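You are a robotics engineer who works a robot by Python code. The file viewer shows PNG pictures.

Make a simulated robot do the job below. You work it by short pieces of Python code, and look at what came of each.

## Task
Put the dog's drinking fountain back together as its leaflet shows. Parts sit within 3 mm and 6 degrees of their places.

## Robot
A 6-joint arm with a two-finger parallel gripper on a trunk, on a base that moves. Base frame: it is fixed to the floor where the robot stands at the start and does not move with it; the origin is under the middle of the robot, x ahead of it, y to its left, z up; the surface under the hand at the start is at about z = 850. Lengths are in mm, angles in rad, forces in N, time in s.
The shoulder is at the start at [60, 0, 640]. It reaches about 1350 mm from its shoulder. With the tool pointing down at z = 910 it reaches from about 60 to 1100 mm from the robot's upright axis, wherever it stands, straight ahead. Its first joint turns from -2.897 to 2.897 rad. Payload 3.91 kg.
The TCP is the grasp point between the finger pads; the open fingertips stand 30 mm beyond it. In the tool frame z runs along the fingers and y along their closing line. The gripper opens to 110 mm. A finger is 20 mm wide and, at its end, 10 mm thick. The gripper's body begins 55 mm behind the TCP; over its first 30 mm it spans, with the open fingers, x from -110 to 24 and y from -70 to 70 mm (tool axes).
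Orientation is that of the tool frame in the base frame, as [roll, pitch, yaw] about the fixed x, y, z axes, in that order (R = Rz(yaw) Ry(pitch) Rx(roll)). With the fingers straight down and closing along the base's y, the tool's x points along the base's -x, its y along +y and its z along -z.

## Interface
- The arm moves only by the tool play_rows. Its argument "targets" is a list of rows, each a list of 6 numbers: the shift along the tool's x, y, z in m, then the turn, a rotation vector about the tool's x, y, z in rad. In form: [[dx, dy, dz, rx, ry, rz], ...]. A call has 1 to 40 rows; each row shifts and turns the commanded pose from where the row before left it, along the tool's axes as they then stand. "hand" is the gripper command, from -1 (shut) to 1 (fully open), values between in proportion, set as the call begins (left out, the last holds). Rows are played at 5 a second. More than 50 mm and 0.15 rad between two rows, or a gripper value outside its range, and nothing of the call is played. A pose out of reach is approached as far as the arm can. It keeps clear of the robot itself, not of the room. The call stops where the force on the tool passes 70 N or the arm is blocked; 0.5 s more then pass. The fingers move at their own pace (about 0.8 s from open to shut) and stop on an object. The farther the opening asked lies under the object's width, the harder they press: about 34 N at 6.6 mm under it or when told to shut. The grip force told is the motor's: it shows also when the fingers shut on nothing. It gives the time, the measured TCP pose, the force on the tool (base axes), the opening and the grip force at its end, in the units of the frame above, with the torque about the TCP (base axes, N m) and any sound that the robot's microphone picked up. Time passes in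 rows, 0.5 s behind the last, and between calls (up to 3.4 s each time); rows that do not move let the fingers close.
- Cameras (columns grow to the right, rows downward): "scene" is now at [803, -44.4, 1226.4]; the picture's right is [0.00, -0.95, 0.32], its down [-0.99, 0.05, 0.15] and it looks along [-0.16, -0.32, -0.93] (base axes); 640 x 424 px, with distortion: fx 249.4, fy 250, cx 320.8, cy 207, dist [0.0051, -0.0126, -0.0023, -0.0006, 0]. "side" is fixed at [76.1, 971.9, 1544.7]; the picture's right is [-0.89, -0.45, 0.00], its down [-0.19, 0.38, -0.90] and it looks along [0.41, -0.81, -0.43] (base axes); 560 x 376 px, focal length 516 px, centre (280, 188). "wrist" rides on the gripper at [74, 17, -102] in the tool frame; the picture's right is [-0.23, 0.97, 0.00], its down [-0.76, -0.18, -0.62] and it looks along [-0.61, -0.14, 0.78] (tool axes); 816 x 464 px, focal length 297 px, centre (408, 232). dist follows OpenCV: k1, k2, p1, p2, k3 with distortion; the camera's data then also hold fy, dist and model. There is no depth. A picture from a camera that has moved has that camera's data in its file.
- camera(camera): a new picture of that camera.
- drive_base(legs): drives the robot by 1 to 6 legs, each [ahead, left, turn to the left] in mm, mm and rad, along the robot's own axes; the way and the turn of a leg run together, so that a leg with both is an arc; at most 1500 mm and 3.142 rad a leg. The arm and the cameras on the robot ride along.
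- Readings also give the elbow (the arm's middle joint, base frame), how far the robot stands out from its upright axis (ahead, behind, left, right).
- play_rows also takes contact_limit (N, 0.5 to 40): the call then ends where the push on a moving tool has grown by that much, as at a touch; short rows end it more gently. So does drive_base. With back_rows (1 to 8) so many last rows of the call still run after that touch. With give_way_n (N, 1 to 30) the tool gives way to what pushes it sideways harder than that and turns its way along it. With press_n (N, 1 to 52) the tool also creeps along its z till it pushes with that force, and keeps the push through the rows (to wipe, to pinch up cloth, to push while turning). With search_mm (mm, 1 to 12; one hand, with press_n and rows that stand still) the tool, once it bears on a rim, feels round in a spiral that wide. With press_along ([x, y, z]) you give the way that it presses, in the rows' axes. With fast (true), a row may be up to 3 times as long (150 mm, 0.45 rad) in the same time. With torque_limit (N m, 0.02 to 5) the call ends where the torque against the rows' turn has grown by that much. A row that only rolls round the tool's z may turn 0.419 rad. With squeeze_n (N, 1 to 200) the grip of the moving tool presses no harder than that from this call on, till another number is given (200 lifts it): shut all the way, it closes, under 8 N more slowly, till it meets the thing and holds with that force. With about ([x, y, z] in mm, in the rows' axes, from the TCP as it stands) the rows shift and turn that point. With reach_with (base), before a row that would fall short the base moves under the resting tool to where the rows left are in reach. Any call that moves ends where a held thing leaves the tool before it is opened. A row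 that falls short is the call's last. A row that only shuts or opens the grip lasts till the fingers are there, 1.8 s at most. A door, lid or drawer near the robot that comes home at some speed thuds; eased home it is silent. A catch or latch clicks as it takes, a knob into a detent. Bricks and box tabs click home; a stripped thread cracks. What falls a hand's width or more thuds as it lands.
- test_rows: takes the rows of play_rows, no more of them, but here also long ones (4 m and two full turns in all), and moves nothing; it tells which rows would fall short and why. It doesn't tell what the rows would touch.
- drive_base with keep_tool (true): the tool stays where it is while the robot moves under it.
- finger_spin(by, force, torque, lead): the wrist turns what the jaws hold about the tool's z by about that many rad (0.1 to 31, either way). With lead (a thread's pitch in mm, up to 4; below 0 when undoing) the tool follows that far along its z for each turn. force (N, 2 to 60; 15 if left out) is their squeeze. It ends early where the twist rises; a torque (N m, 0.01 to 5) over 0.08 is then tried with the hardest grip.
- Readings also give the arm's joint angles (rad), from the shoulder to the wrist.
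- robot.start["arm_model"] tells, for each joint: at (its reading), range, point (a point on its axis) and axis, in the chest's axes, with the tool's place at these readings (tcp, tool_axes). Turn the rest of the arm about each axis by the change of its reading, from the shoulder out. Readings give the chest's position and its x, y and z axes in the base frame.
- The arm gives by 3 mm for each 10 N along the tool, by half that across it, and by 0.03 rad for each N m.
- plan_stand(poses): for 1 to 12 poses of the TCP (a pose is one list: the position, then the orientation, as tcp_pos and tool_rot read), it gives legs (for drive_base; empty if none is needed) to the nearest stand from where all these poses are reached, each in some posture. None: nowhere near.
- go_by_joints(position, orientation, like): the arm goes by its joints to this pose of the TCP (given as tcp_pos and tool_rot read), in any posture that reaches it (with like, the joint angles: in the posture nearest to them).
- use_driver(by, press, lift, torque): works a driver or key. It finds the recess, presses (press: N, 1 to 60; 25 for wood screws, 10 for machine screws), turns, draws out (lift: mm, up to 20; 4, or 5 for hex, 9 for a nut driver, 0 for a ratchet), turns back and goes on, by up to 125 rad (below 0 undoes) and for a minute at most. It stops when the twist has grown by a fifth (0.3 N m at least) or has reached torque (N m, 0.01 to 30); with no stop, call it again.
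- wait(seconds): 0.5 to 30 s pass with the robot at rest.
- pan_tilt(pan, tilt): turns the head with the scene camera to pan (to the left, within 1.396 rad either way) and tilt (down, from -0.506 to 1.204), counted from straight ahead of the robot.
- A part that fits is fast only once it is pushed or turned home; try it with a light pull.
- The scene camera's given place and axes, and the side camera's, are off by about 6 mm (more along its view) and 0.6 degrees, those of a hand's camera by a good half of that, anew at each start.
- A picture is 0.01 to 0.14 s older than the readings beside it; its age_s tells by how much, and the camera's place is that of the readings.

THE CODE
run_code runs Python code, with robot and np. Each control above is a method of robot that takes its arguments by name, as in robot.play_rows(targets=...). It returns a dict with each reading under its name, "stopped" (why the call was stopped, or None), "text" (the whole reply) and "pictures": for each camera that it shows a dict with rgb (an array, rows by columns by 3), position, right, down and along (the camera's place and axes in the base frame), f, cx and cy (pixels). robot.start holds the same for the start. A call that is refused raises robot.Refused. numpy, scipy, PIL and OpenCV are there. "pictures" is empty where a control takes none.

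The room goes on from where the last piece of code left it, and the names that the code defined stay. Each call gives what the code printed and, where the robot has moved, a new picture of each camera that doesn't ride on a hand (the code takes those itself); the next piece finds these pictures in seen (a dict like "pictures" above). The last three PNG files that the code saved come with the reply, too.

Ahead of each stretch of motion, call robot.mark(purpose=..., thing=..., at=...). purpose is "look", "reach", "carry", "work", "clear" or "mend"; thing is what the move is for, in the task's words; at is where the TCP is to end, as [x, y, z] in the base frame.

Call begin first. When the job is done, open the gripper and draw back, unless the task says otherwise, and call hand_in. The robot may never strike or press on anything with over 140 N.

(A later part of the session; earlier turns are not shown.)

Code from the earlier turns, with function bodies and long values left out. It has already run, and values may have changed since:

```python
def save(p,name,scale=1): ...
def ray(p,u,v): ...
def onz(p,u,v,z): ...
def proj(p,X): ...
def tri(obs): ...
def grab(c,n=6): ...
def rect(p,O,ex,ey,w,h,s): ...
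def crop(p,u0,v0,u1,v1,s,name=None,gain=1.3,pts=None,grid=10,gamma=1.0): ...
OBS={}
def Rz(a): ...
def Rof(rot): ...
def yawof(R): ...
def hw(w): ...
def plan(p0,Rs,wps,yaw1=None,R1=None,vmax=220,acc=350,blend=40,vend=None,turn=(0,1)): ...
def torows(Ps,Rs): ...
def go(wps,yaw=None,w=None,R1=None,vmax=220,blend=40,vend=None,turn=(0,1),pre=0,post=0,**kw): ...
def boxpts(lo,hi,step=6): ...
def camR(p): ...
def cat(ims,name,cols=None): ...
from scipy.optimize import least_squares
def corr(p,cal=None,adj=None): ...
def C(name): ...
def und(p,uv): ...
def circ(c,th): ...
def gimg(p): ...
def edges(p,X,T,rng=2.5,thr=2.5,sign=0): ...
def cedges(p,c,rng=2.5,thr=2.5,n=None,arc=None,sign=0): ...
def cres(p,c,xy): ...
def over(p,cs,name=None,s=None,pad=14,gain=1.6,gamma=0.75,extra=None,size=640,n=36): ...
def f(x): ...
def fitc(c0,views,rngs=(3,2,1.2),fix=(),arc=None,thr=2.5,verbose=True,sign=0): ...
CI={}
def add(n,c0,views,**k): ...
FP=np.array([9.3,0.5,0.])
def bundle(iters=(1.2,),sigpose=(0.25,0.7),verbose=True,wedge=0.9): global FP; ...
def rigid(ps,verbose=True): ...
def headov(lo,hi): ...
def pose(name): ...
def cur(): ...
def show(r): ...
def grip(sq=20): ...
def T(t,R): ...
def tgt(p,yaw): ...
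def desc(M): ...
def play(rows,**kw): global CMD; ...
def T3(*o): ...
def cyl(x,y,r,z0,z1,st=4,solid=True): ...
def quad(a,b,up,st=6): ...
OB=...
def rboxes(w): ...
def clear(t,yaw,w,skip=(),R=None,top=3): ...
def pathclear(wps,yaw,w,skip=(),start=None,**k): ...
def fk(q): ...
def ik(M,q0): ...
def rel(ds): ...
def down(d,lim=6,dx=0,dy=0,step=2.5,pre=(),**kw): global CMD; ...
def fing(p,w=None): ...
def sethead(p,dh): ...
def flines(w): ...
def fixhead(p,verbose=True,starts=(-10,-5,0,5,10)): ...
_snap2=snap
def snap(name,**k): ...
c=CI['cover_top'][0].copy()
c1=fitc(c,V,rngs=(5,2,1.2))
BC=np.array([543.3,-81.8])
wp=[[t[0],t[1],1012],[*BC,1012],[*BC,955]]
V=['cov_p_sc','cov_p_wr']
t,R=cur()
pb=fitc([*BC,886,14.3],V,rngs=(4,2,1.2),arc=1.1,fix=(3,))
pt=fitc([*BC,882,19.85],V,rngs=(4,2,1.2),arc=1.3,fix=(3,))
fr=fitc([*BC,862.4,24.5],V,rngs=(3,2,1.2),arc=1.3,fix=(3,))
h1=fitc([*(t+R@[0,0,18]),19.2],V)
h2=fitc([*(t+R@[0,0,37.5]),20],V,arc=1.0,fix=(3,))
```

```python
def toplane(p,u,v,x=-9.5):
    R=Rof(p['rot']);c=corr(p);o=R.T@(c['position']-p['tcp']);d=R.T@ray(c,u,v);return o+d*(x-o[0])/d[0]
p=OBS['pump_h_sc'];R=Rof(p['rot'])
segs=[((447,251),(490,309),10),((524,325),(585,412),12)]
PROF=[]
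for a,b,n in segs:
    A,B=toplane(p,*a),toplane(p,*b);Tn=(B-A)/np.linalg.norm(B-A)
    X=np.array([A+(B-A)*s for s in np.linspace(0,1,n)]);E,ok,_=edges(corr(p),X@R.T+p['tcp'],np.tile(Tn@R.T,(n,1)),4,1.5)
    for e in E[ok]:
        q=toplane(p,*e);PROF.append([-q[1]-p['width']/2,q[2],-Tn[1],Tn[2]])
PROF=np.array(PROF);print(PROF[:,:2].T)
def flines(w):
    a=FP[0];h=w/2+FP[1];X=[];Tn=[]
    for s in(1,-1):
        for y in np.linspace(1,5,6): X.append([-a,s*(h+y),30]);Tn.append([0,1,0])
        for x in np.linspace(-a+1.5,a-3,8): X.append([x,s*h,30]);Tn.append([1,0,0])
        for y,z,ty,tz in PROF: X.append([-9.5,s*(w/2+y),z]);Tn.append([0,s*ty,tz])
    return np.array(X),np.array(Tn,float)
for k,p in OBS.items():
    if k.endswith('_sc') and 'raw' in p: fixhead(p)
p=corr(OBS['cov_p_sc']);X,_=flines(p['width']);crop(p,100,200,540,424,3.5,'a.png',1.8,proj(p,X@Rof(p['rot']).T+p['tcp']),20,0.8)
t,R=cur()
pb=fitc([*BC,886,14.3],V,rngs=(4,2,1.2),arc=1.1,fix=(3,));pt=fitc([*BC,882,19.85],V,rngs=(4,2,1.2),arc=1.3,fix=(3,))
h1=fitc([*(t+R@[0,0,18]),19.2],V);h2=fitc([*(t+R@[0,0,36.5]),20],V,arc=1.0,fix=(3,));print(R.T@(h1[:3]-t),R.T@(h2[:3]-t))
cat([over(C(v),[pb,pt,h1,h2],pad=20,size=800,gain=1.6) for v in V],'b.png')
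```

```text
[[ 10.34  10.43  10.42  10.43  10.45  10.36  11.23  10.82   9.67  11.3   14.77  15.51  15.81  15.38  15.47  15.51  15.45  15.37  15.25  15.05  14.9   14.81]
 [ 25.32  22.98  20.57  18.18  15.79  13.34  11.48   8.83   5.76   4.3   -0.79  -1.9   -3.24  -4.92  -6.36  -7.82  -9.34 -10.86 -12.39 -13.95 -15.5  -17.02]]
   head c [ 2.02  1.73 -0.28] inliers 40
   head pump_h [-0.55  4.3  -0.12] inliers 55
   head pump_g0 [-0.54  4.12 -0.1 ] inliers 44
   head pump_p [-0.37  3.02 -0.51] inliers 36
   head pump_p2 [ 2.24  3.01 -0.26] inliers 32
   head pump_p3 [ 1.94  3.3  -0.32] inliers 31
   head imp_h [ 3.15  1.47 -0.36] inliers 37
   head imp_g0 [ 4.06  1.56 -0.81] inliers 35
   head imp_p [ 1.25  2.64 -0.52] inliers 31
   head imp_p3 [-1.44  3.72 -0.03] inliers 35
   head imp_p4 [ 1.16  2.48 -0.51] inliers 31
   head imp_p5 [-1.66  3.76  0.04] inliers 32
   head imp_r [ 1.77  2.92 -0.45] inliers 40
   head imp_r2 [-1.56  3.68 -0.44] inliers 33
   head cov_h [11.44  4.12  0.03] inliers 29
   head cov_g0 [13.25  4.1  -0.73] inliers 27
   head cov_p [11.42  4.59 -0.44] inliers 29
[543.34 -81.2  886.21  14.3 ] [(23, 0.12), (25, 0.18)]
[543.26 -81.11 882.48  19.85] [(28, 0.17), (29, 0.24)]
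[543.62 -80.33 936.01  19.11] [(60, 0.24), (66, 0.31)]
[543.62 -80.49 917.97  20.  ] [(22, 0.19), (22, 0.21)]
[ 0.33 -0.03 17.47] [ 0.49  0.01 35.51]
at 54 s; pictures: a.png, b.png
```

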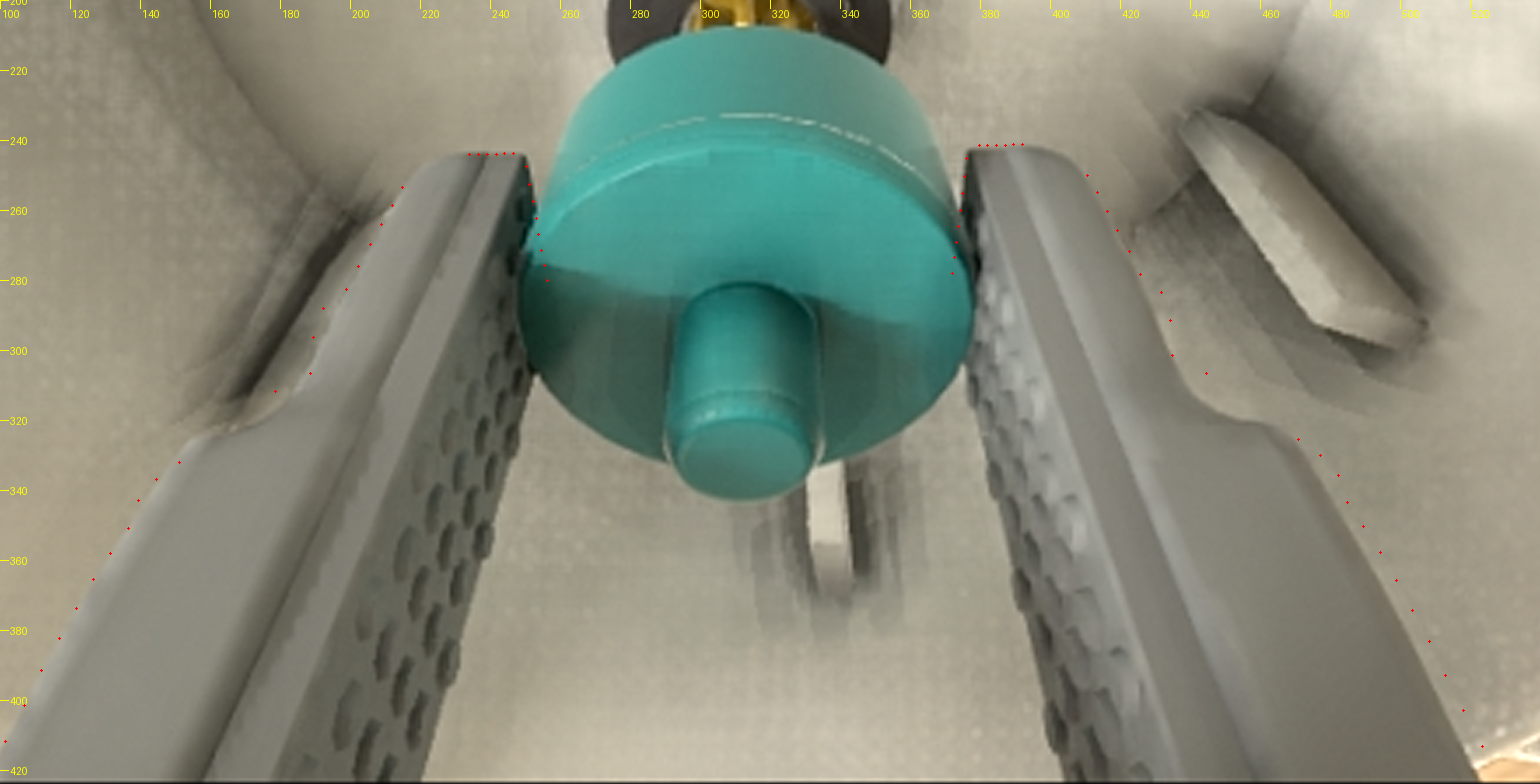

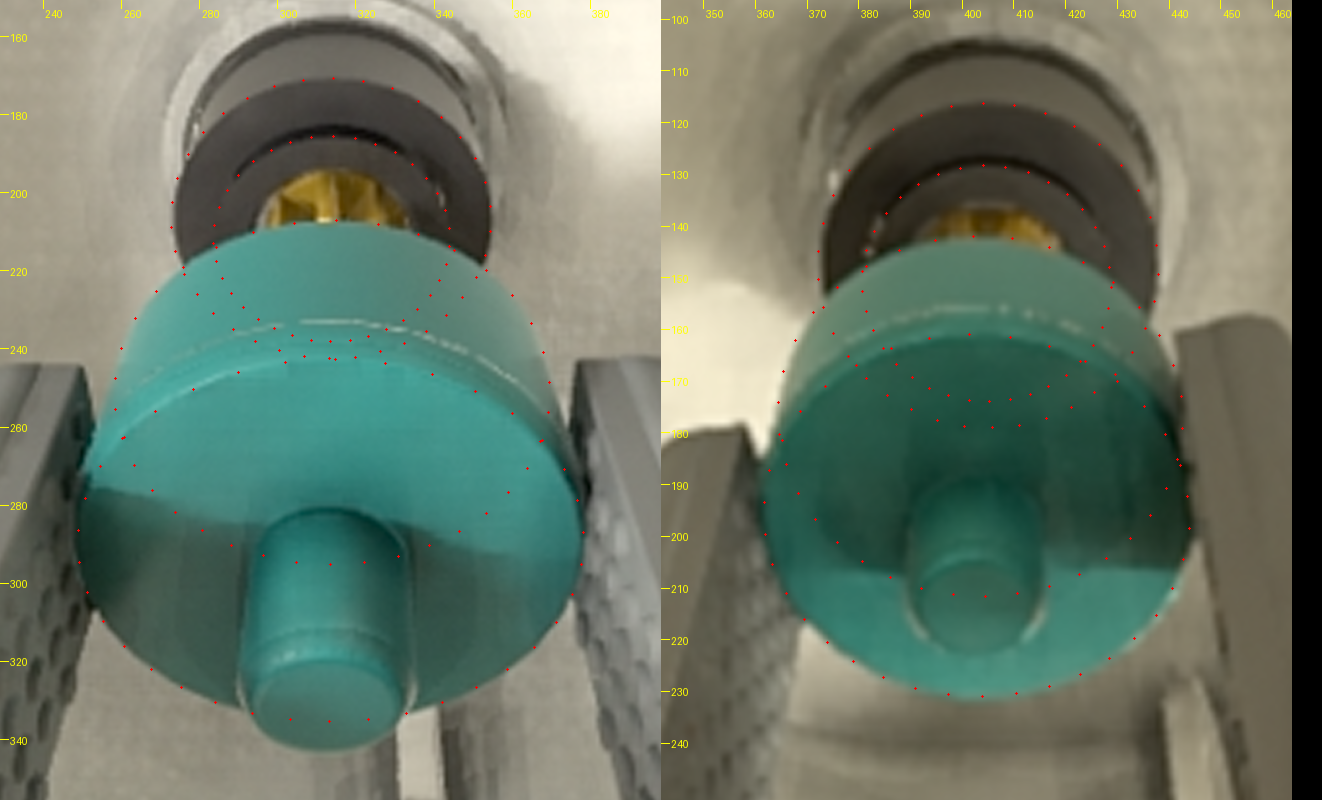

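```python
PP=np.array([-7.5,10.9,-8,16.0])
def flines(w,pp=None):
    pp=PP if pp is None else pp
    a=FP[0];h=w/2+FP[1];X=[];Tn=[]
    for s in(1,-1):
        for y in np.linspace(1,5,6): X.append([-a,s*(h+y),30]);Tn.append([0,1,0])
        for x in np.linspace(-a+1.5,0,6): X.append([x,s*h,30]);Tn.append([1,0,0])
        for z in np.linspace(9,23,9): X.append([pp[0],s*(w/2+pp[1]),z]);Tn.append([0,0,1])
        for z in np.linspace(-15,-2,11): X.append([pp[2],s*(w/2+pp[3]),z]);Tn.append([0,0,1])
    return np.array(X),np.array(Tn,float)
ks=['pump_h_sc','pump_p_sc','imp_h_sc','imp_g0_sc','imp_p_sc','imp_r_sc','cov_h_sc','cov_p_sc','c_sc']
x=np.r_[PP,np.concatenate([[*OBS[k]['dh'],0] for k in ks])]
for rng in(4,2.5,1.5):
    Es=[]
    for i,k in enumerate(ks):
        p=OBS[k];R=Rof(p['rot']);q=dict(p);sethead(q,x[4+3*i:]);X,Tn=flines(p['width']+x[6+3*i],x[:4]);Es.append(edges(corr(q),X@R.T+p['tcp'],Tn@R.T,rng,2))
    def f(x):
        o=[]
        for i,k in enumerate(ks):
            p=OBS[k];R=Rof(p['rot']);q=dict(p);sethead(q,x[4+3*i:]);c=corr(q);X,Tn=flines(p['width']+x[6+3*i],x[:4]);Xw=X@R.T+p['tcp']
            uv=proj(c,Xw);t=proj(c,Xw+0.05*Tn@R.T)-uv;t/=np.linalg.norm(t,axis=1,keepdims=True);d=Es[i][0]-uv;o+=[(d[:,0]*t[:,1]-d[:,1]*t[:,0])[Es[i][1]],[x[6+3*i]*0.5]]
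        return np.concatenate(o)
    so=least_squares(f,x,loss='cauchy',f_scale=0.5);x=so.x
PP=x[:4];print(PP,x[4:].reshape(-1,3).T,np.median(np.abs(so.fun)))
for k,p in OBS.items():
    if k.endswith('_sc') and 'raw' in p: fixhead(p,k in ks)
t,R=cur()
pb=fitc([*BC,886,14.3],V,rngs=(4,2,1.2),arc=1.1,fix=(3,));pt=fitc([*BC,882,19.85],V,rngs=(4,2,1.2),arc=1.3,fix=(3,))
h2=fitc([*(t+R@[0,0,36]),20],V,arc=1.0,fix=(3,));d=(pb[:2]+pt[:2])/2-h2[:2];print('needed',d)
robot.mark(purpose='carry',thing='teal pump cover',at=[t[0]+d[0],t[1]+d[1],919])
go([[t[0]+d[0],t[1]+d[1],t[2]-8],[t[0]+d[0],t[1]+d[1],927.5]],vmax=45)
s,w=snap('cov_p2');V=['cov_p2_sc','cov_p2_wr'];t,R=cur();print(desc(T(t,R)))
pt=fitc([*BC,882,19.85],V,rngs=(4,2,1.2),arc=1.0,fix=(3,));h2=fitc([*(t+R@[0,0,36]),20],V,arc=1.0,fix=(3,));print('needed',pt[:2]-h2[:2])
cat([over(C(v),[pt,h2],pad=30,size=800,gain=1.8) for v in V],'b.png')
```

```text
[ -9.25  10.58 -10.21  14.57] [[-0.39  1.09  3.14  3.38  0.94  0.96 13.27 12.49  2.04]
 [ 4.39  2.95  1.63  1.9   3.35  3.16  6.15  4.73  2.1 ]
 [ 0.02 -0.25 -0.31 -0.14  0.36 -0.19 -0.53 -0.66 -0.23]] 0.2614103103622811
   head c [ 2.05  2.15 -0.22] inliers 33
   head pump_h [-0.41  4.49  0.02] inliers 47
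   head pump_p [ 1.1   2.96 -0.24] inliers 49
   head imp_h [ 3.17  1.68 -0.32] inliers 50
   head imp_g0 [ 3.47  1.83 -0.1 ] inliers 39
   head imp_p [0.99 3.42 0.36] inliers 44
   head imp_r [ 0.97  3.19 -0.17] inliers 54
   head cov_h [11.93  3.74 -0.28] inliers 28
   head cov_p [12.46  4.83 -0.71] inliers 36
[543.47 -81.25 886.2   14.3 ] [(22, 0.17), (25, 0.29)]
[543.5  -81.16 882.51  19.85] [(29, 0.18), (29, 0.52)]
[543.74 -80.51 918.01  20.  ] [(21, 0.16), (21, 0.25)]
needed [-0.25 -0.69]
t 55.6 tcp [542.4, -81.1, 926.3] yaw 1.607 zax [0.0016, 0.0011] F [0.7, -0.3, 0.5] M [0.02, -0.01, -0.03] w 39.1 gf 19.8 stopped None
   read-cmd [-0.8  0.9  1.6  3.6  3.4  2.3]
   rows 4 miss [-0.9  -0.42 -1.2 ]
   pose spread [[0.7, 0.5, -0.6], [0.8, -0.2, 0.3], [-1.5, -0.3, 0.3]]
   head cov_p2 [12.63  5.03 -0.72] inliers 28
[ 541.7  -81.6  926.9    1.2    0.  1605.9]
[542.94 -81.52 882.1   19.85] [(22, 0.11), (22, 0.16)]
[541.95 -82.2  891.32  20.  ] [(22, 0.15), (21, 0.18)]
needed [0.99 0.68]
at 56 s; pictures: scene, side, b.png
```

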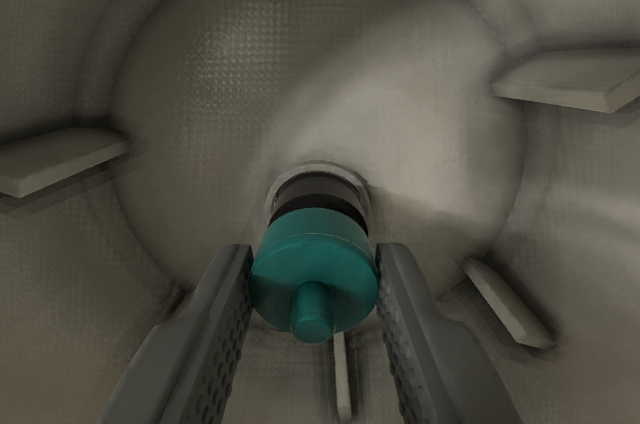

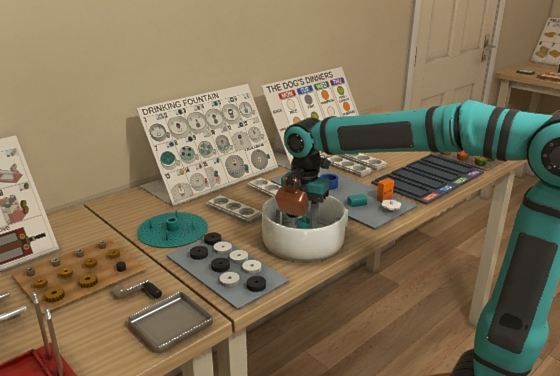

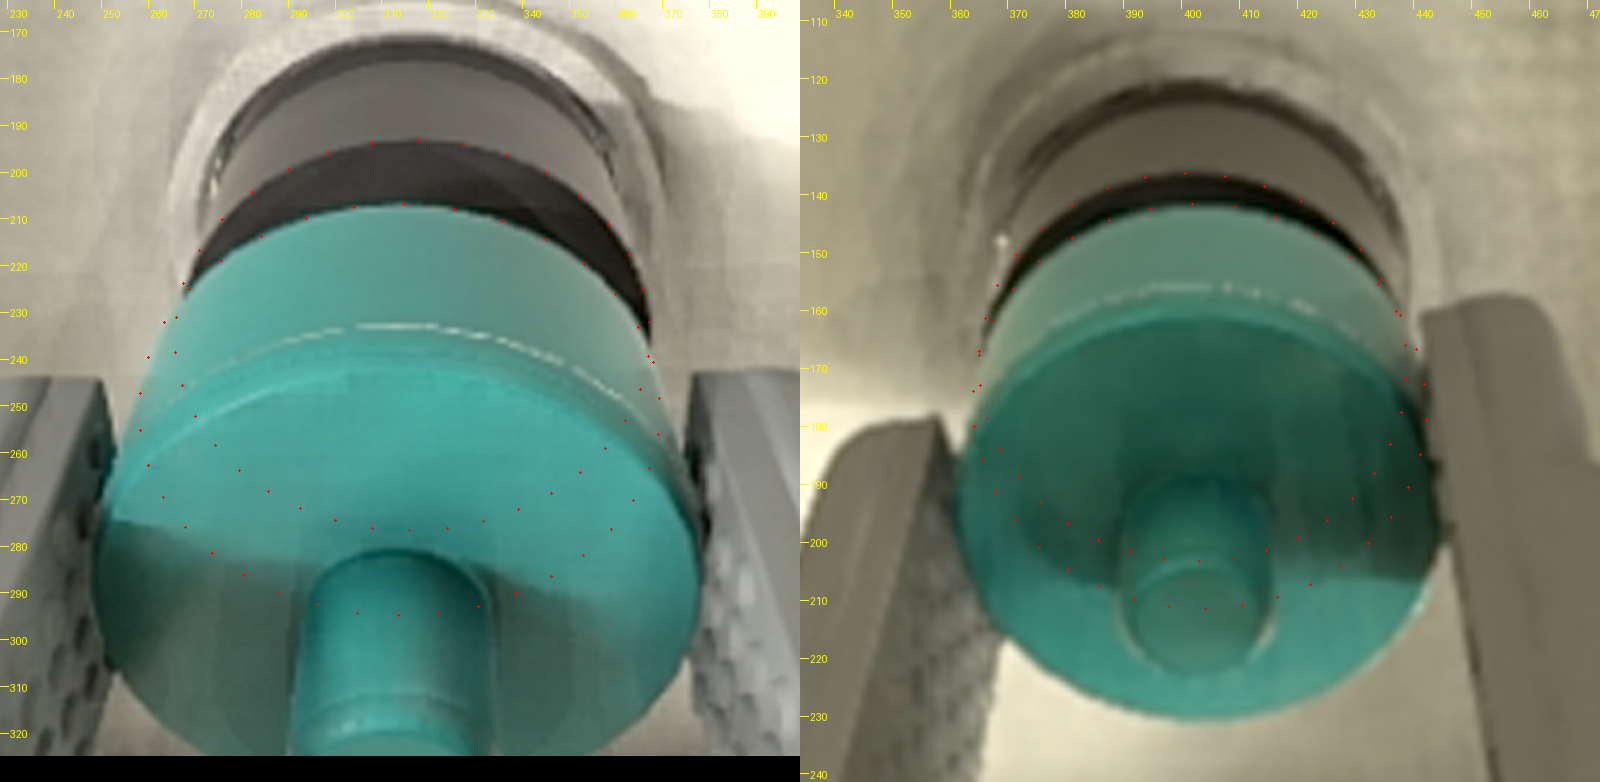

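```python
down(13,7,dx=0.6,dy=0.6,step=1.6)
s,w=snap('cov_p3');V=['cov_p3_sc','cov_p3_wr'];t,R=cur();print(desc(T(t,R)))
h1=fitc([*(t+R@[0,0,17.5]),19.2],V);h2=fitc([*(t+R@[0,0,36]),20],V,arc=1.0,fix=(3,));fr=fitc([*BC,862.4,24.5],V,rngs=(3,2,1.2),arc=1.2,fix=(3,))
cat([over(C(v),[fr,h2,h1],pad=30,size=800,gain=1.8) for v in V],'b.png')
```

```text
t 58.1 tcp [543.7, -81.6, 917.4] yaw 1.607 zax [-0.0005, 0.002] F [1.3, 2.0, 1.2] M [0.0, 0.04, 0.01] w 39.1 gf 20.2 stopped stopped in row 9: the force on the tool changed by as much as was asked; the commanded pose now lies on the row's line, as far along as the tool got
    heard: snap
    stopped in row 9: the force on the tool changed by as much as was asked; the commanded pose now lies on the row's line, as far along as the tool got
   read-cmd [-0.1 -0.2  5.7  1.5  4.3  2.3]
   pose spread [[0.3, -0.4, 0.0], [0.1, -0.2, 0.5], [-0.5, 0.6, -0.5]]
   head cov_p3 [12.1   4.12 -0.69] inliers 24
[ 543.4  -81.2  917.4    0.3    0.1 1605.7]
[543.43 -81.54 899.84  19.09] [(58, 0.27), (65, 0.19)]
[543.44 -81.59 882.03  20.  ] [(22, 0.1), (22, 0.07)]
[543.75 -81.72 862.2   24.5 ] [(24, 0.23), (17, 0.74)]
at 58 s; pictures: scene, side, b.png
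```

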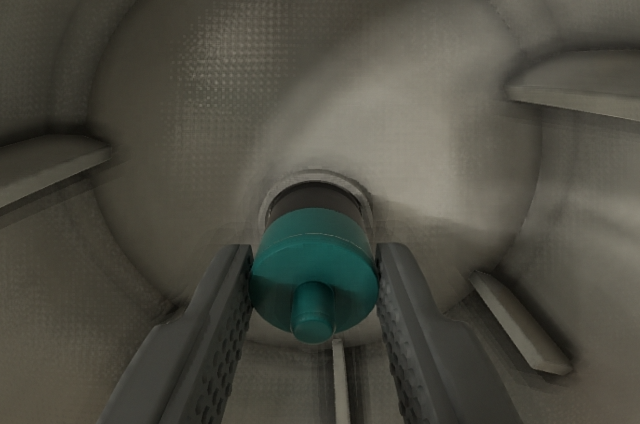

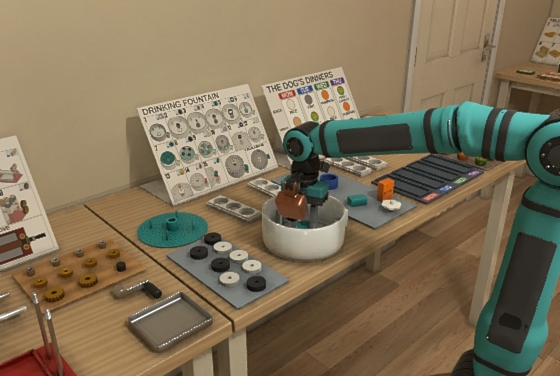

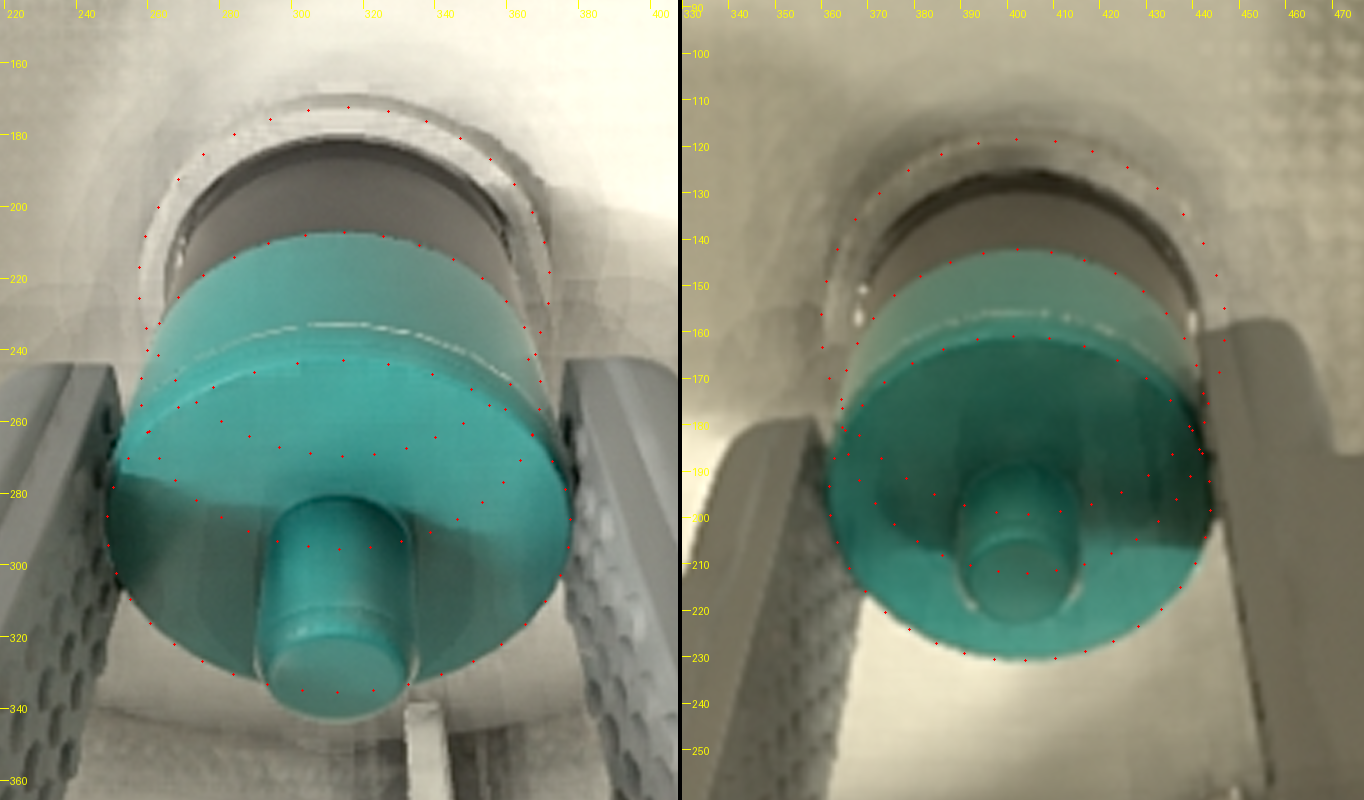

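```python
t,R=cur();c=CI['sl_out'][0].copy()
wp=[[t[0],t[1],998],[c[0],c[1],998],[c[0],c[1],940]]
pathclear(wp,1.4,76,['sleeve'],blend=[35,40],turn=(0.2,0.8),vend=(45,8));print(clear(np.array([c[0],c[1],902]),1.4,76,['sleeve']))
robot.mark(purpose='reach',thing='blue sleeve',at=[c[0],c[1],902])
go(wp,yaw=1.4,w=76,blend=[35,40],pre=2,turn=(0.2,0.8),vend=(45,8))
s,w=snap('sl_h');V=['sl_h_sc','sl_h_wr'];t,R=cur();print(desc(T(t,R)))
c1=fitc(c,V,rngs=(5,2,1.2));c2=fitc([*c1[:3],22],V,rngs=(3,2,1.2))
cat([over(C(v),[c1,c2],pad=30,size=700,gain=1.8) for v in V],'a.png');save(w,'b.png',1.5)
```

```text
path clearance [((15.7, 'bowl', 'head'), 0), ((19.3, 'bowl', 'head'), 0), ((22.0, 'bowl', 'f1'), 4)] rows 14
[(46.5, 'ring', 'f1'), (52.4, 'ring', 'f1u'), (61.3, 'ring', 'f2')]
t 62.3 tcp [602.9, -411.2, 940.7] yaw 1.401 zax [-0.0022, -0.0037] F [-0.5, 0.5, -0.1] M [0.03, 0.01, -0.03] w 76.0 gf 0.1 stopped None
   read-cmd [-1.7 -0.9  0.5  0.1 -1.3  2. ]
   rows 16 miss [-1.72 -1.16  0.7 ]
   pose spread [[-0.1, -0.8, -0.2], [0.4, -0.6, 0.5], [-0.3, 1.3, -0.2]]
   head sl_h [10.23  2.65 -0.46] inliers 32
[ 603.  -410.4  940.9   -3.7   -5.3 1401.2]
[ 604.19 -409.38  887.39   28.94] [(66, 0.25), (60, 0.27)]
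[ 603.14 -409.91  886.     22.06] [(55, 0.32), (48, 0.4)]
at 62 s; pictures: scene, side, a.png, b.png
```

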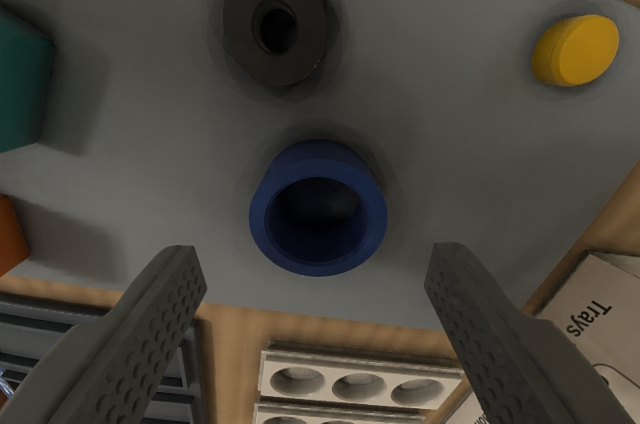

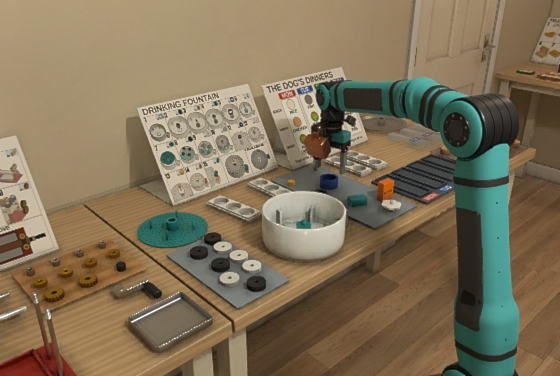

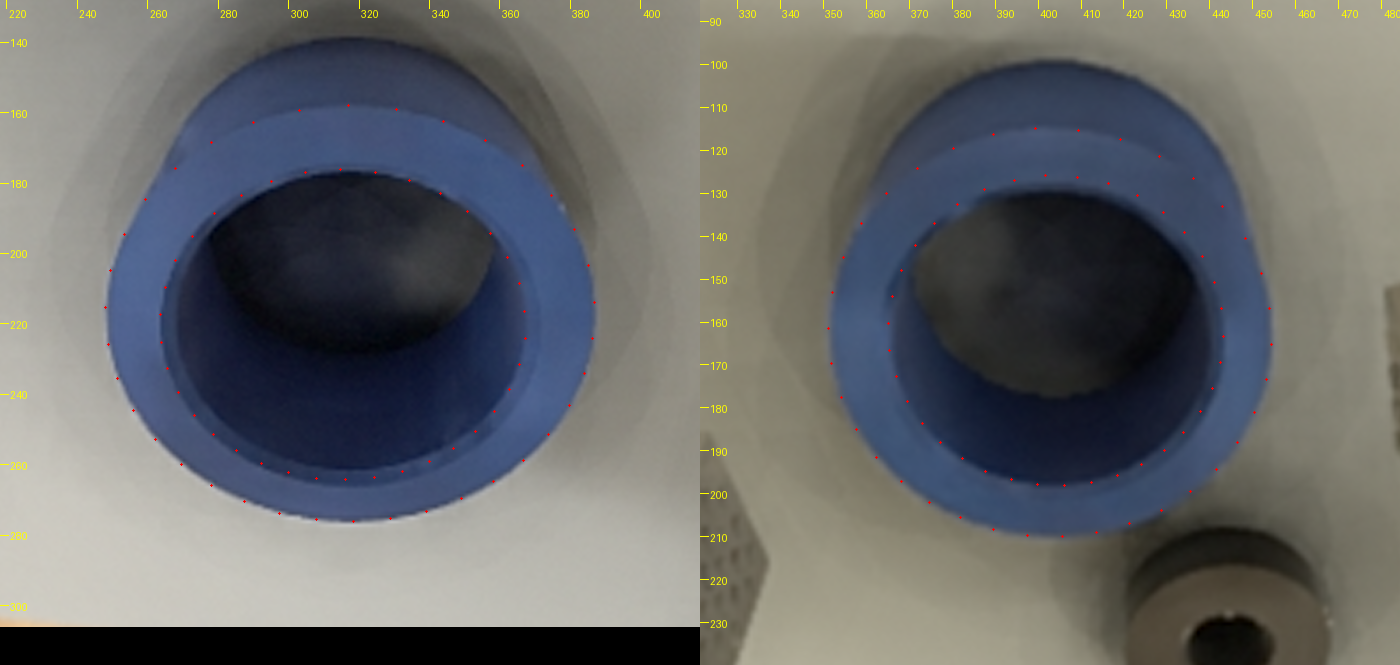

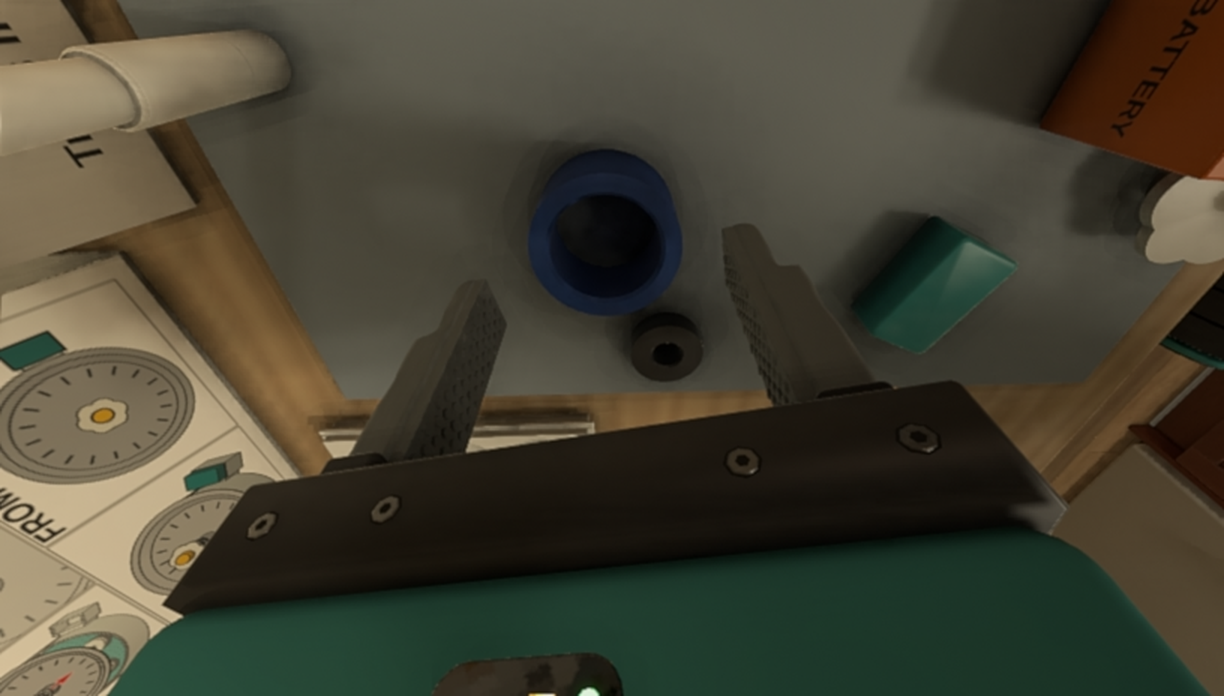

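```python
c=c1.copy()
go([[c[0],c[1],920],[c[0],c[1],902.5]],vmax=90,vend=(40,8))
s,w=snap('sl_g0');V=['sl_g0_sc','sl_g0_wr'];t,R=cur()
c1=fitc(c,V,rngs=(6,3,1.2));o=R.T@(c1[:3]-t);print(o)
assert abs(o[0])<3 and abs(o[1])<3
grip(16)
OB.pop('sleeve');OB['pumpasm']=np.concatenate([cyl(*BC,20,856,900),cyl(*BC,6,900,912)])
t,R=cur();BC=np.array([543.4,-81.6])
robot.mark(purpose='carry',thing='blue sleeve',at=[*BC,966])
wp=[[t[0],t[1],1020],[*BC,1020],[*BC,964]]
go(wp,yaw=1.6,blend=[60,40],turn=(0.2,0.85),vend=(45,10))
s,w=snap('sl_p');V=['sl_p_sc','sl_p_wr'];t,R=cur();print(desc(T(t,R)))
h1=fitc([*(t+R@[o[0],0,o[2]]),29],V);print(R.T@(h1[:3]-t))
h2=fitc([*(t+R@[o[0],0,o[2]+32]),29],V,arc=1.0,fix=(3,));print(R.T@(h2[:3]-t))
fr=fitc([*BC,862.4,24.5],V,rngs=(3,2,1.2),arc=1.1,fix=(3,));pt=fitc([*BC,882,20],V,rngs=(3,2,1.2),arc=0.9,fix=(3,))
cat([over(C(v),[fr,pt,h2,h1,[*BC,912,5]],pad=20,size=800,gain=1.6) for v in V],'b.png')
```

```text
t 63.6 tcp [605.3, -409.8, 902.1] yaw 1.402 zax [0.0044, 0.0043] F [-0.7, 0.6, 0.0] M [0.01, -0.03, 0.01] w 76.0 gf 0.0 stopped None
   read-cmd [-0.6 -0.6  0.4  3.   1.4  3. ]
   rows 4 miss [ 1.11 -0.42 -0.4 ]
   pose spread [[0.8, -0.2, -0.3], [0.3, 0.1, 0.4], [-1.1, 0.1, -0.1]]
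   head sl_g0 [12.3   5.06 -1.09] inliers 31
[ 604.29 -410.25  887.71   28.89] [(65, 0.47), (62, 0.28)]
[ 0.75  0.15 14.73]
t 65.3 tcp [605.6, -410.1, 902.3] yaw 1.394 zax [0.0008, 0.008] F [0.0, 0.0, -0.3] M [-0.06, 0.01, 0.01] w 56.0 gf 16.4 stopped None
    mean force: [0.08, 0.23, 0.05]
   read-cmd [-0.3 -0.9  0.6 -0.6  5.1 -5. ]
t 69.1 tcp [542.2, -80.3, 962.2] yaw 1.606 zax [0.0018, -0.0049] F [-0.1, 0.0, 0.6] M [0.0, 0.01, 0.02] w 56.0 gf 16.3 stopped None
   read-cmd [0.1 0.4 0.5 1.1 0.2 0.6]
   rows 15 miss [-1.2  1.3 -1.8]
   pose spread [[0.3, -0.4, -0.6], [0.0, -0.2, 0.1], [-0.4, 0.5, 0.4]]
   head sl_p [ 9.94  3.48 -0.48] inliers 24
[ 541.9  -79.9  962.8    1.7   -6.1 1605.4]
[541.72 -81.11 947.88  29.01] [(68, 0.49), (55, 0.26)]
[ 1.08  0.2  14.92]
[541.88 -81.23 918.36  29.  ] [(22, 0.21), (22, 0.17)]
[ 1.02  0.09 44.43]
[543.57 -81.75 862.33  24.5 ] [(25, 0.22), (16, 0.29)]
[543.37 -81.7  882.18  20.  ] [(19, 0.09), (18, 0.13)]
at 69 s; pictures: scene, side, b.png
```

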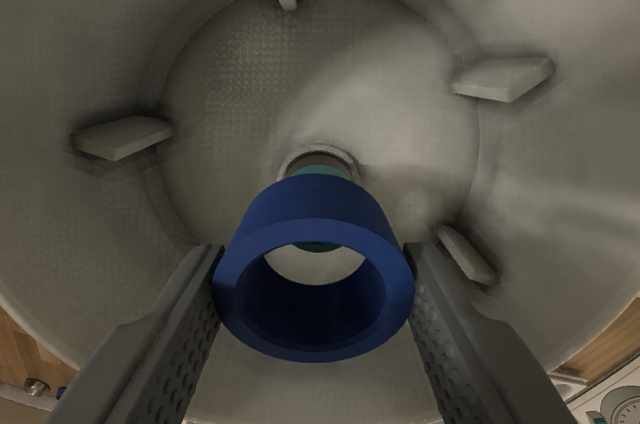

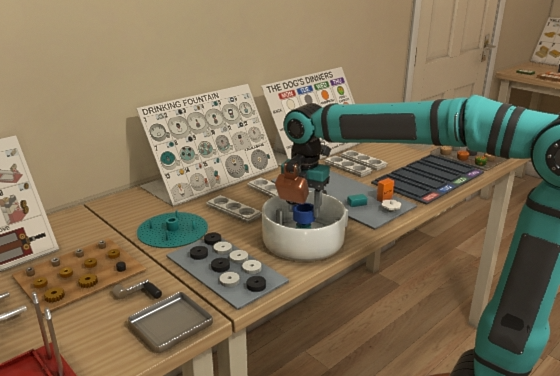

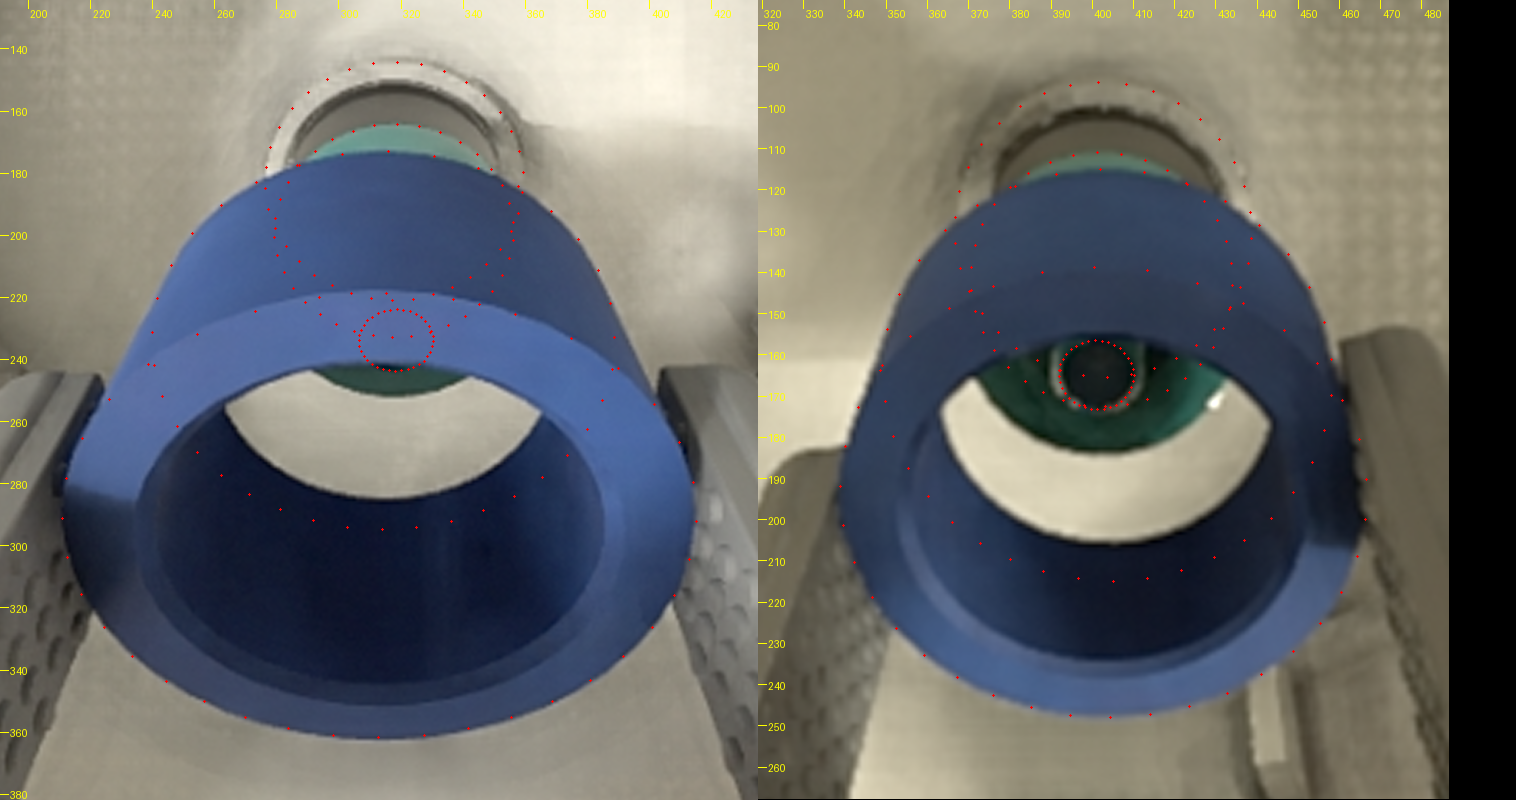

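```python
robot.mark(purpose='carry',thing='blue sleeve',at=[543.4,-80.4,907])
down(62,6,dx=1.3,dy=-0.5,step=4.5)
s,w=snap('sl_p3');V=['sl_p3_sc','sl_p3_wr'];t,R=cur();print(desc(T(t,R)))
h1=fitc([*(t+R@[1,0,14.9]),29],V);print(R.T@(h1[:3]-t));ct=fitc([*BC,900,19.1],V,rngs=(3,2,1.2),arc=-1.3,fix=(3,))
cat([over(C(v),[ct,h1],pad=40,size=800,gain=1.8) for v in V],'b.png')
```

```text
t 72.5 tcp [542.7, -81.1, 908.0] yaw 1.606 zax [0.0018, -0.0049] F [-0.1, -0.1, 0.3] M [0.01, -0.02, -0.01] w 56.0 gf 17.0 stopped stopped in row 14: the force on the tool changed by as much as was asked; the commanded pose now lies on the row's line, as far along as the tool got
    stopped in row 14: the force on the tool changed by as much as was asked; the commanded pose now lies on the row's line, as far along as the tool got
   read-cmd [-0.6  0.   8.3  1.1  0.2  0.6]
   pose spread [[-0.0, 0.0, -0.1], [0.6, -0.1, -0.2], [-0.6, 0.1, 0.3]]
   head sl_p3 [10.28  2.55 -0.29] inliers 27
[ 542.7  -81.1  908.1    1.5   -5.8 1605.4]
[542.68 -82.27 893.16  28.92] [(59, 0.34), (66, 0.17)]
[ 1.04  0.08 14.97]
[542.6  -81.03 900.53  19.1 ] [(32, 0.36), (37, 0.39)]
at 73 s; pictures: scene, side, b.png
```

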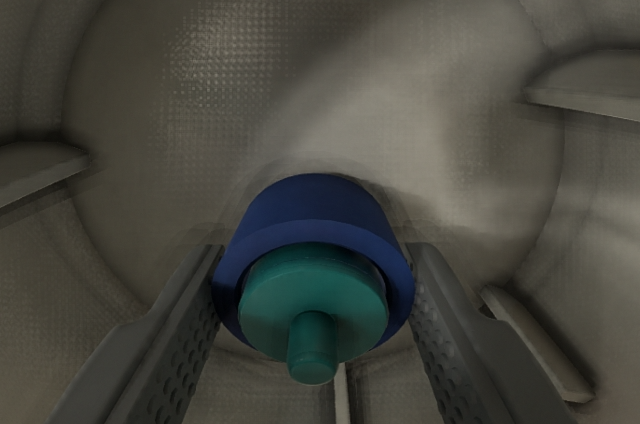

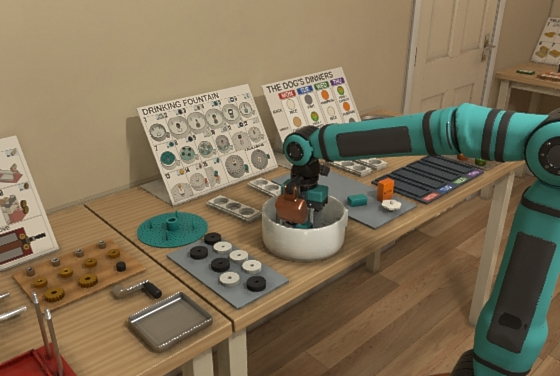

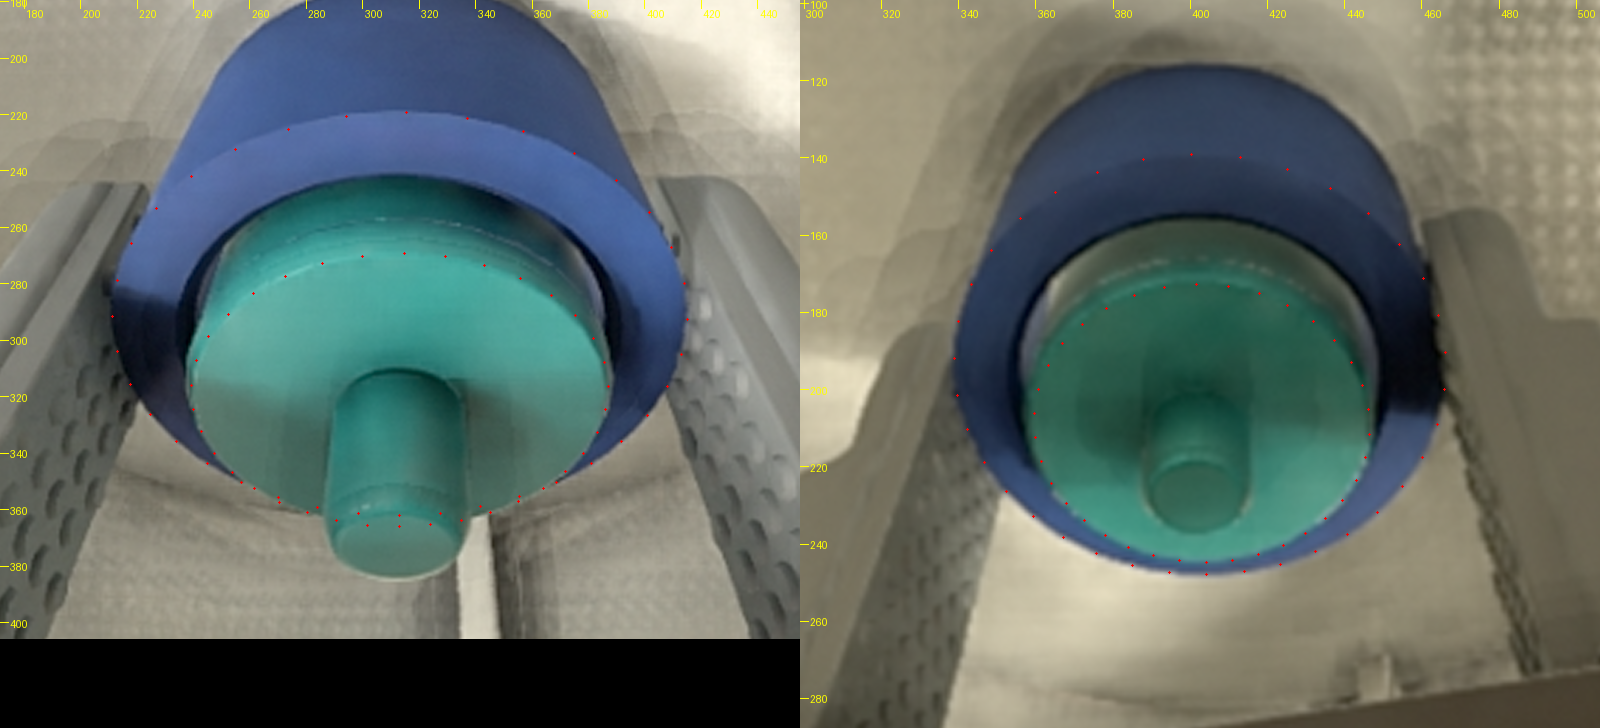

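```python
t,R=cur();c=np.array([692.3,-509.8])
OB['pumpasm']=np.concatenate([cyl(*BC,29,862,893),cyl(*BC,20,893,900),cyl(*BC,6,900,912)])
wp=[[t[0],t[1],1015],[c[0],c[1],1015],[c[0],c[1],990]]
pathclear(wp,1.4,70,['pumpasm'],blend=[40,20],turn=(0.2,0.8));print(clear(np.array([c[0],c[1],908]),1.4,40,['tube']))
robot.mark(purpose='reach',thing='white tube',at=[c[0],c[1],910])
go(wp,yaw=1.4,w=70,blend=[40,20],pre=2,turn=(0.2,0.8))
s,w=snap('tu_h');V=['tu_h_sc','tu_h_wr'];t,R=cur();print(desc(T(t,R)))
c1=fitc([*c,952.5,6.3],V,rngs=(5,2,1.2));c2=fitc([*c1[:2],917,8.2],V,rngs=(3,2,1.2),arc=1.3);c3=fitc([*c1[:2],857.5,8.2],V,rngs=(3,2,1.2),arc=1.2,fix=(3,))
cat([over(C(v),[c1,c2,c3],pad=20,size=900,gain=1.5) for v in V],'a.png');save(w,'b.png',1.5)
```

```text
path clearance [((9.4, 'bowl', 'head'), 0), ((11.4, 'bowl', 'head'), 0), ((19.5, 'bowl', 'head'), 1)] rows 17
[(32.9, 'card2', 'f2'), (37.4, 'card2', 'f2u'), (38.2, 'card2', 'body')]
t 77.6 tcp [690.3, -509.5, 989.7] yaw 1.402 zax [0.0055, -0.0009] F [1.2, 0.5, -0.8] M [0.03, -0.05, -0.02] w 70.4 gf 0.0 stopped None
   read-cmd [-2.4  0.4  0.7  6.3 -1.6  2.1]
   rows 19 miss [-2.   0.3 -0.3]
   pose spread [[-0.0, 0.5, -0.4], [1.0, -0.6, -0.0], [-0.9, 0.1, 0.4]]
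   head tu_h [10.    2.55 -0.33] inliers 32
[ 690.3 -510.   990.1    5.4   -1.5 1400.4]
[ 691.96 -509.13  952.98    6.26] [(44, 0.32), (29, 0.45)]
[ 691.62 -508.89  920.85    8.07] [(21, 0.13), (16, 0.17)]
[ 691.56 -509.04  856.5     8.2 ] [(13, 0.11), (12, 0.24)]
at 78 s; pictures: scene, side, a.png, b.png
```

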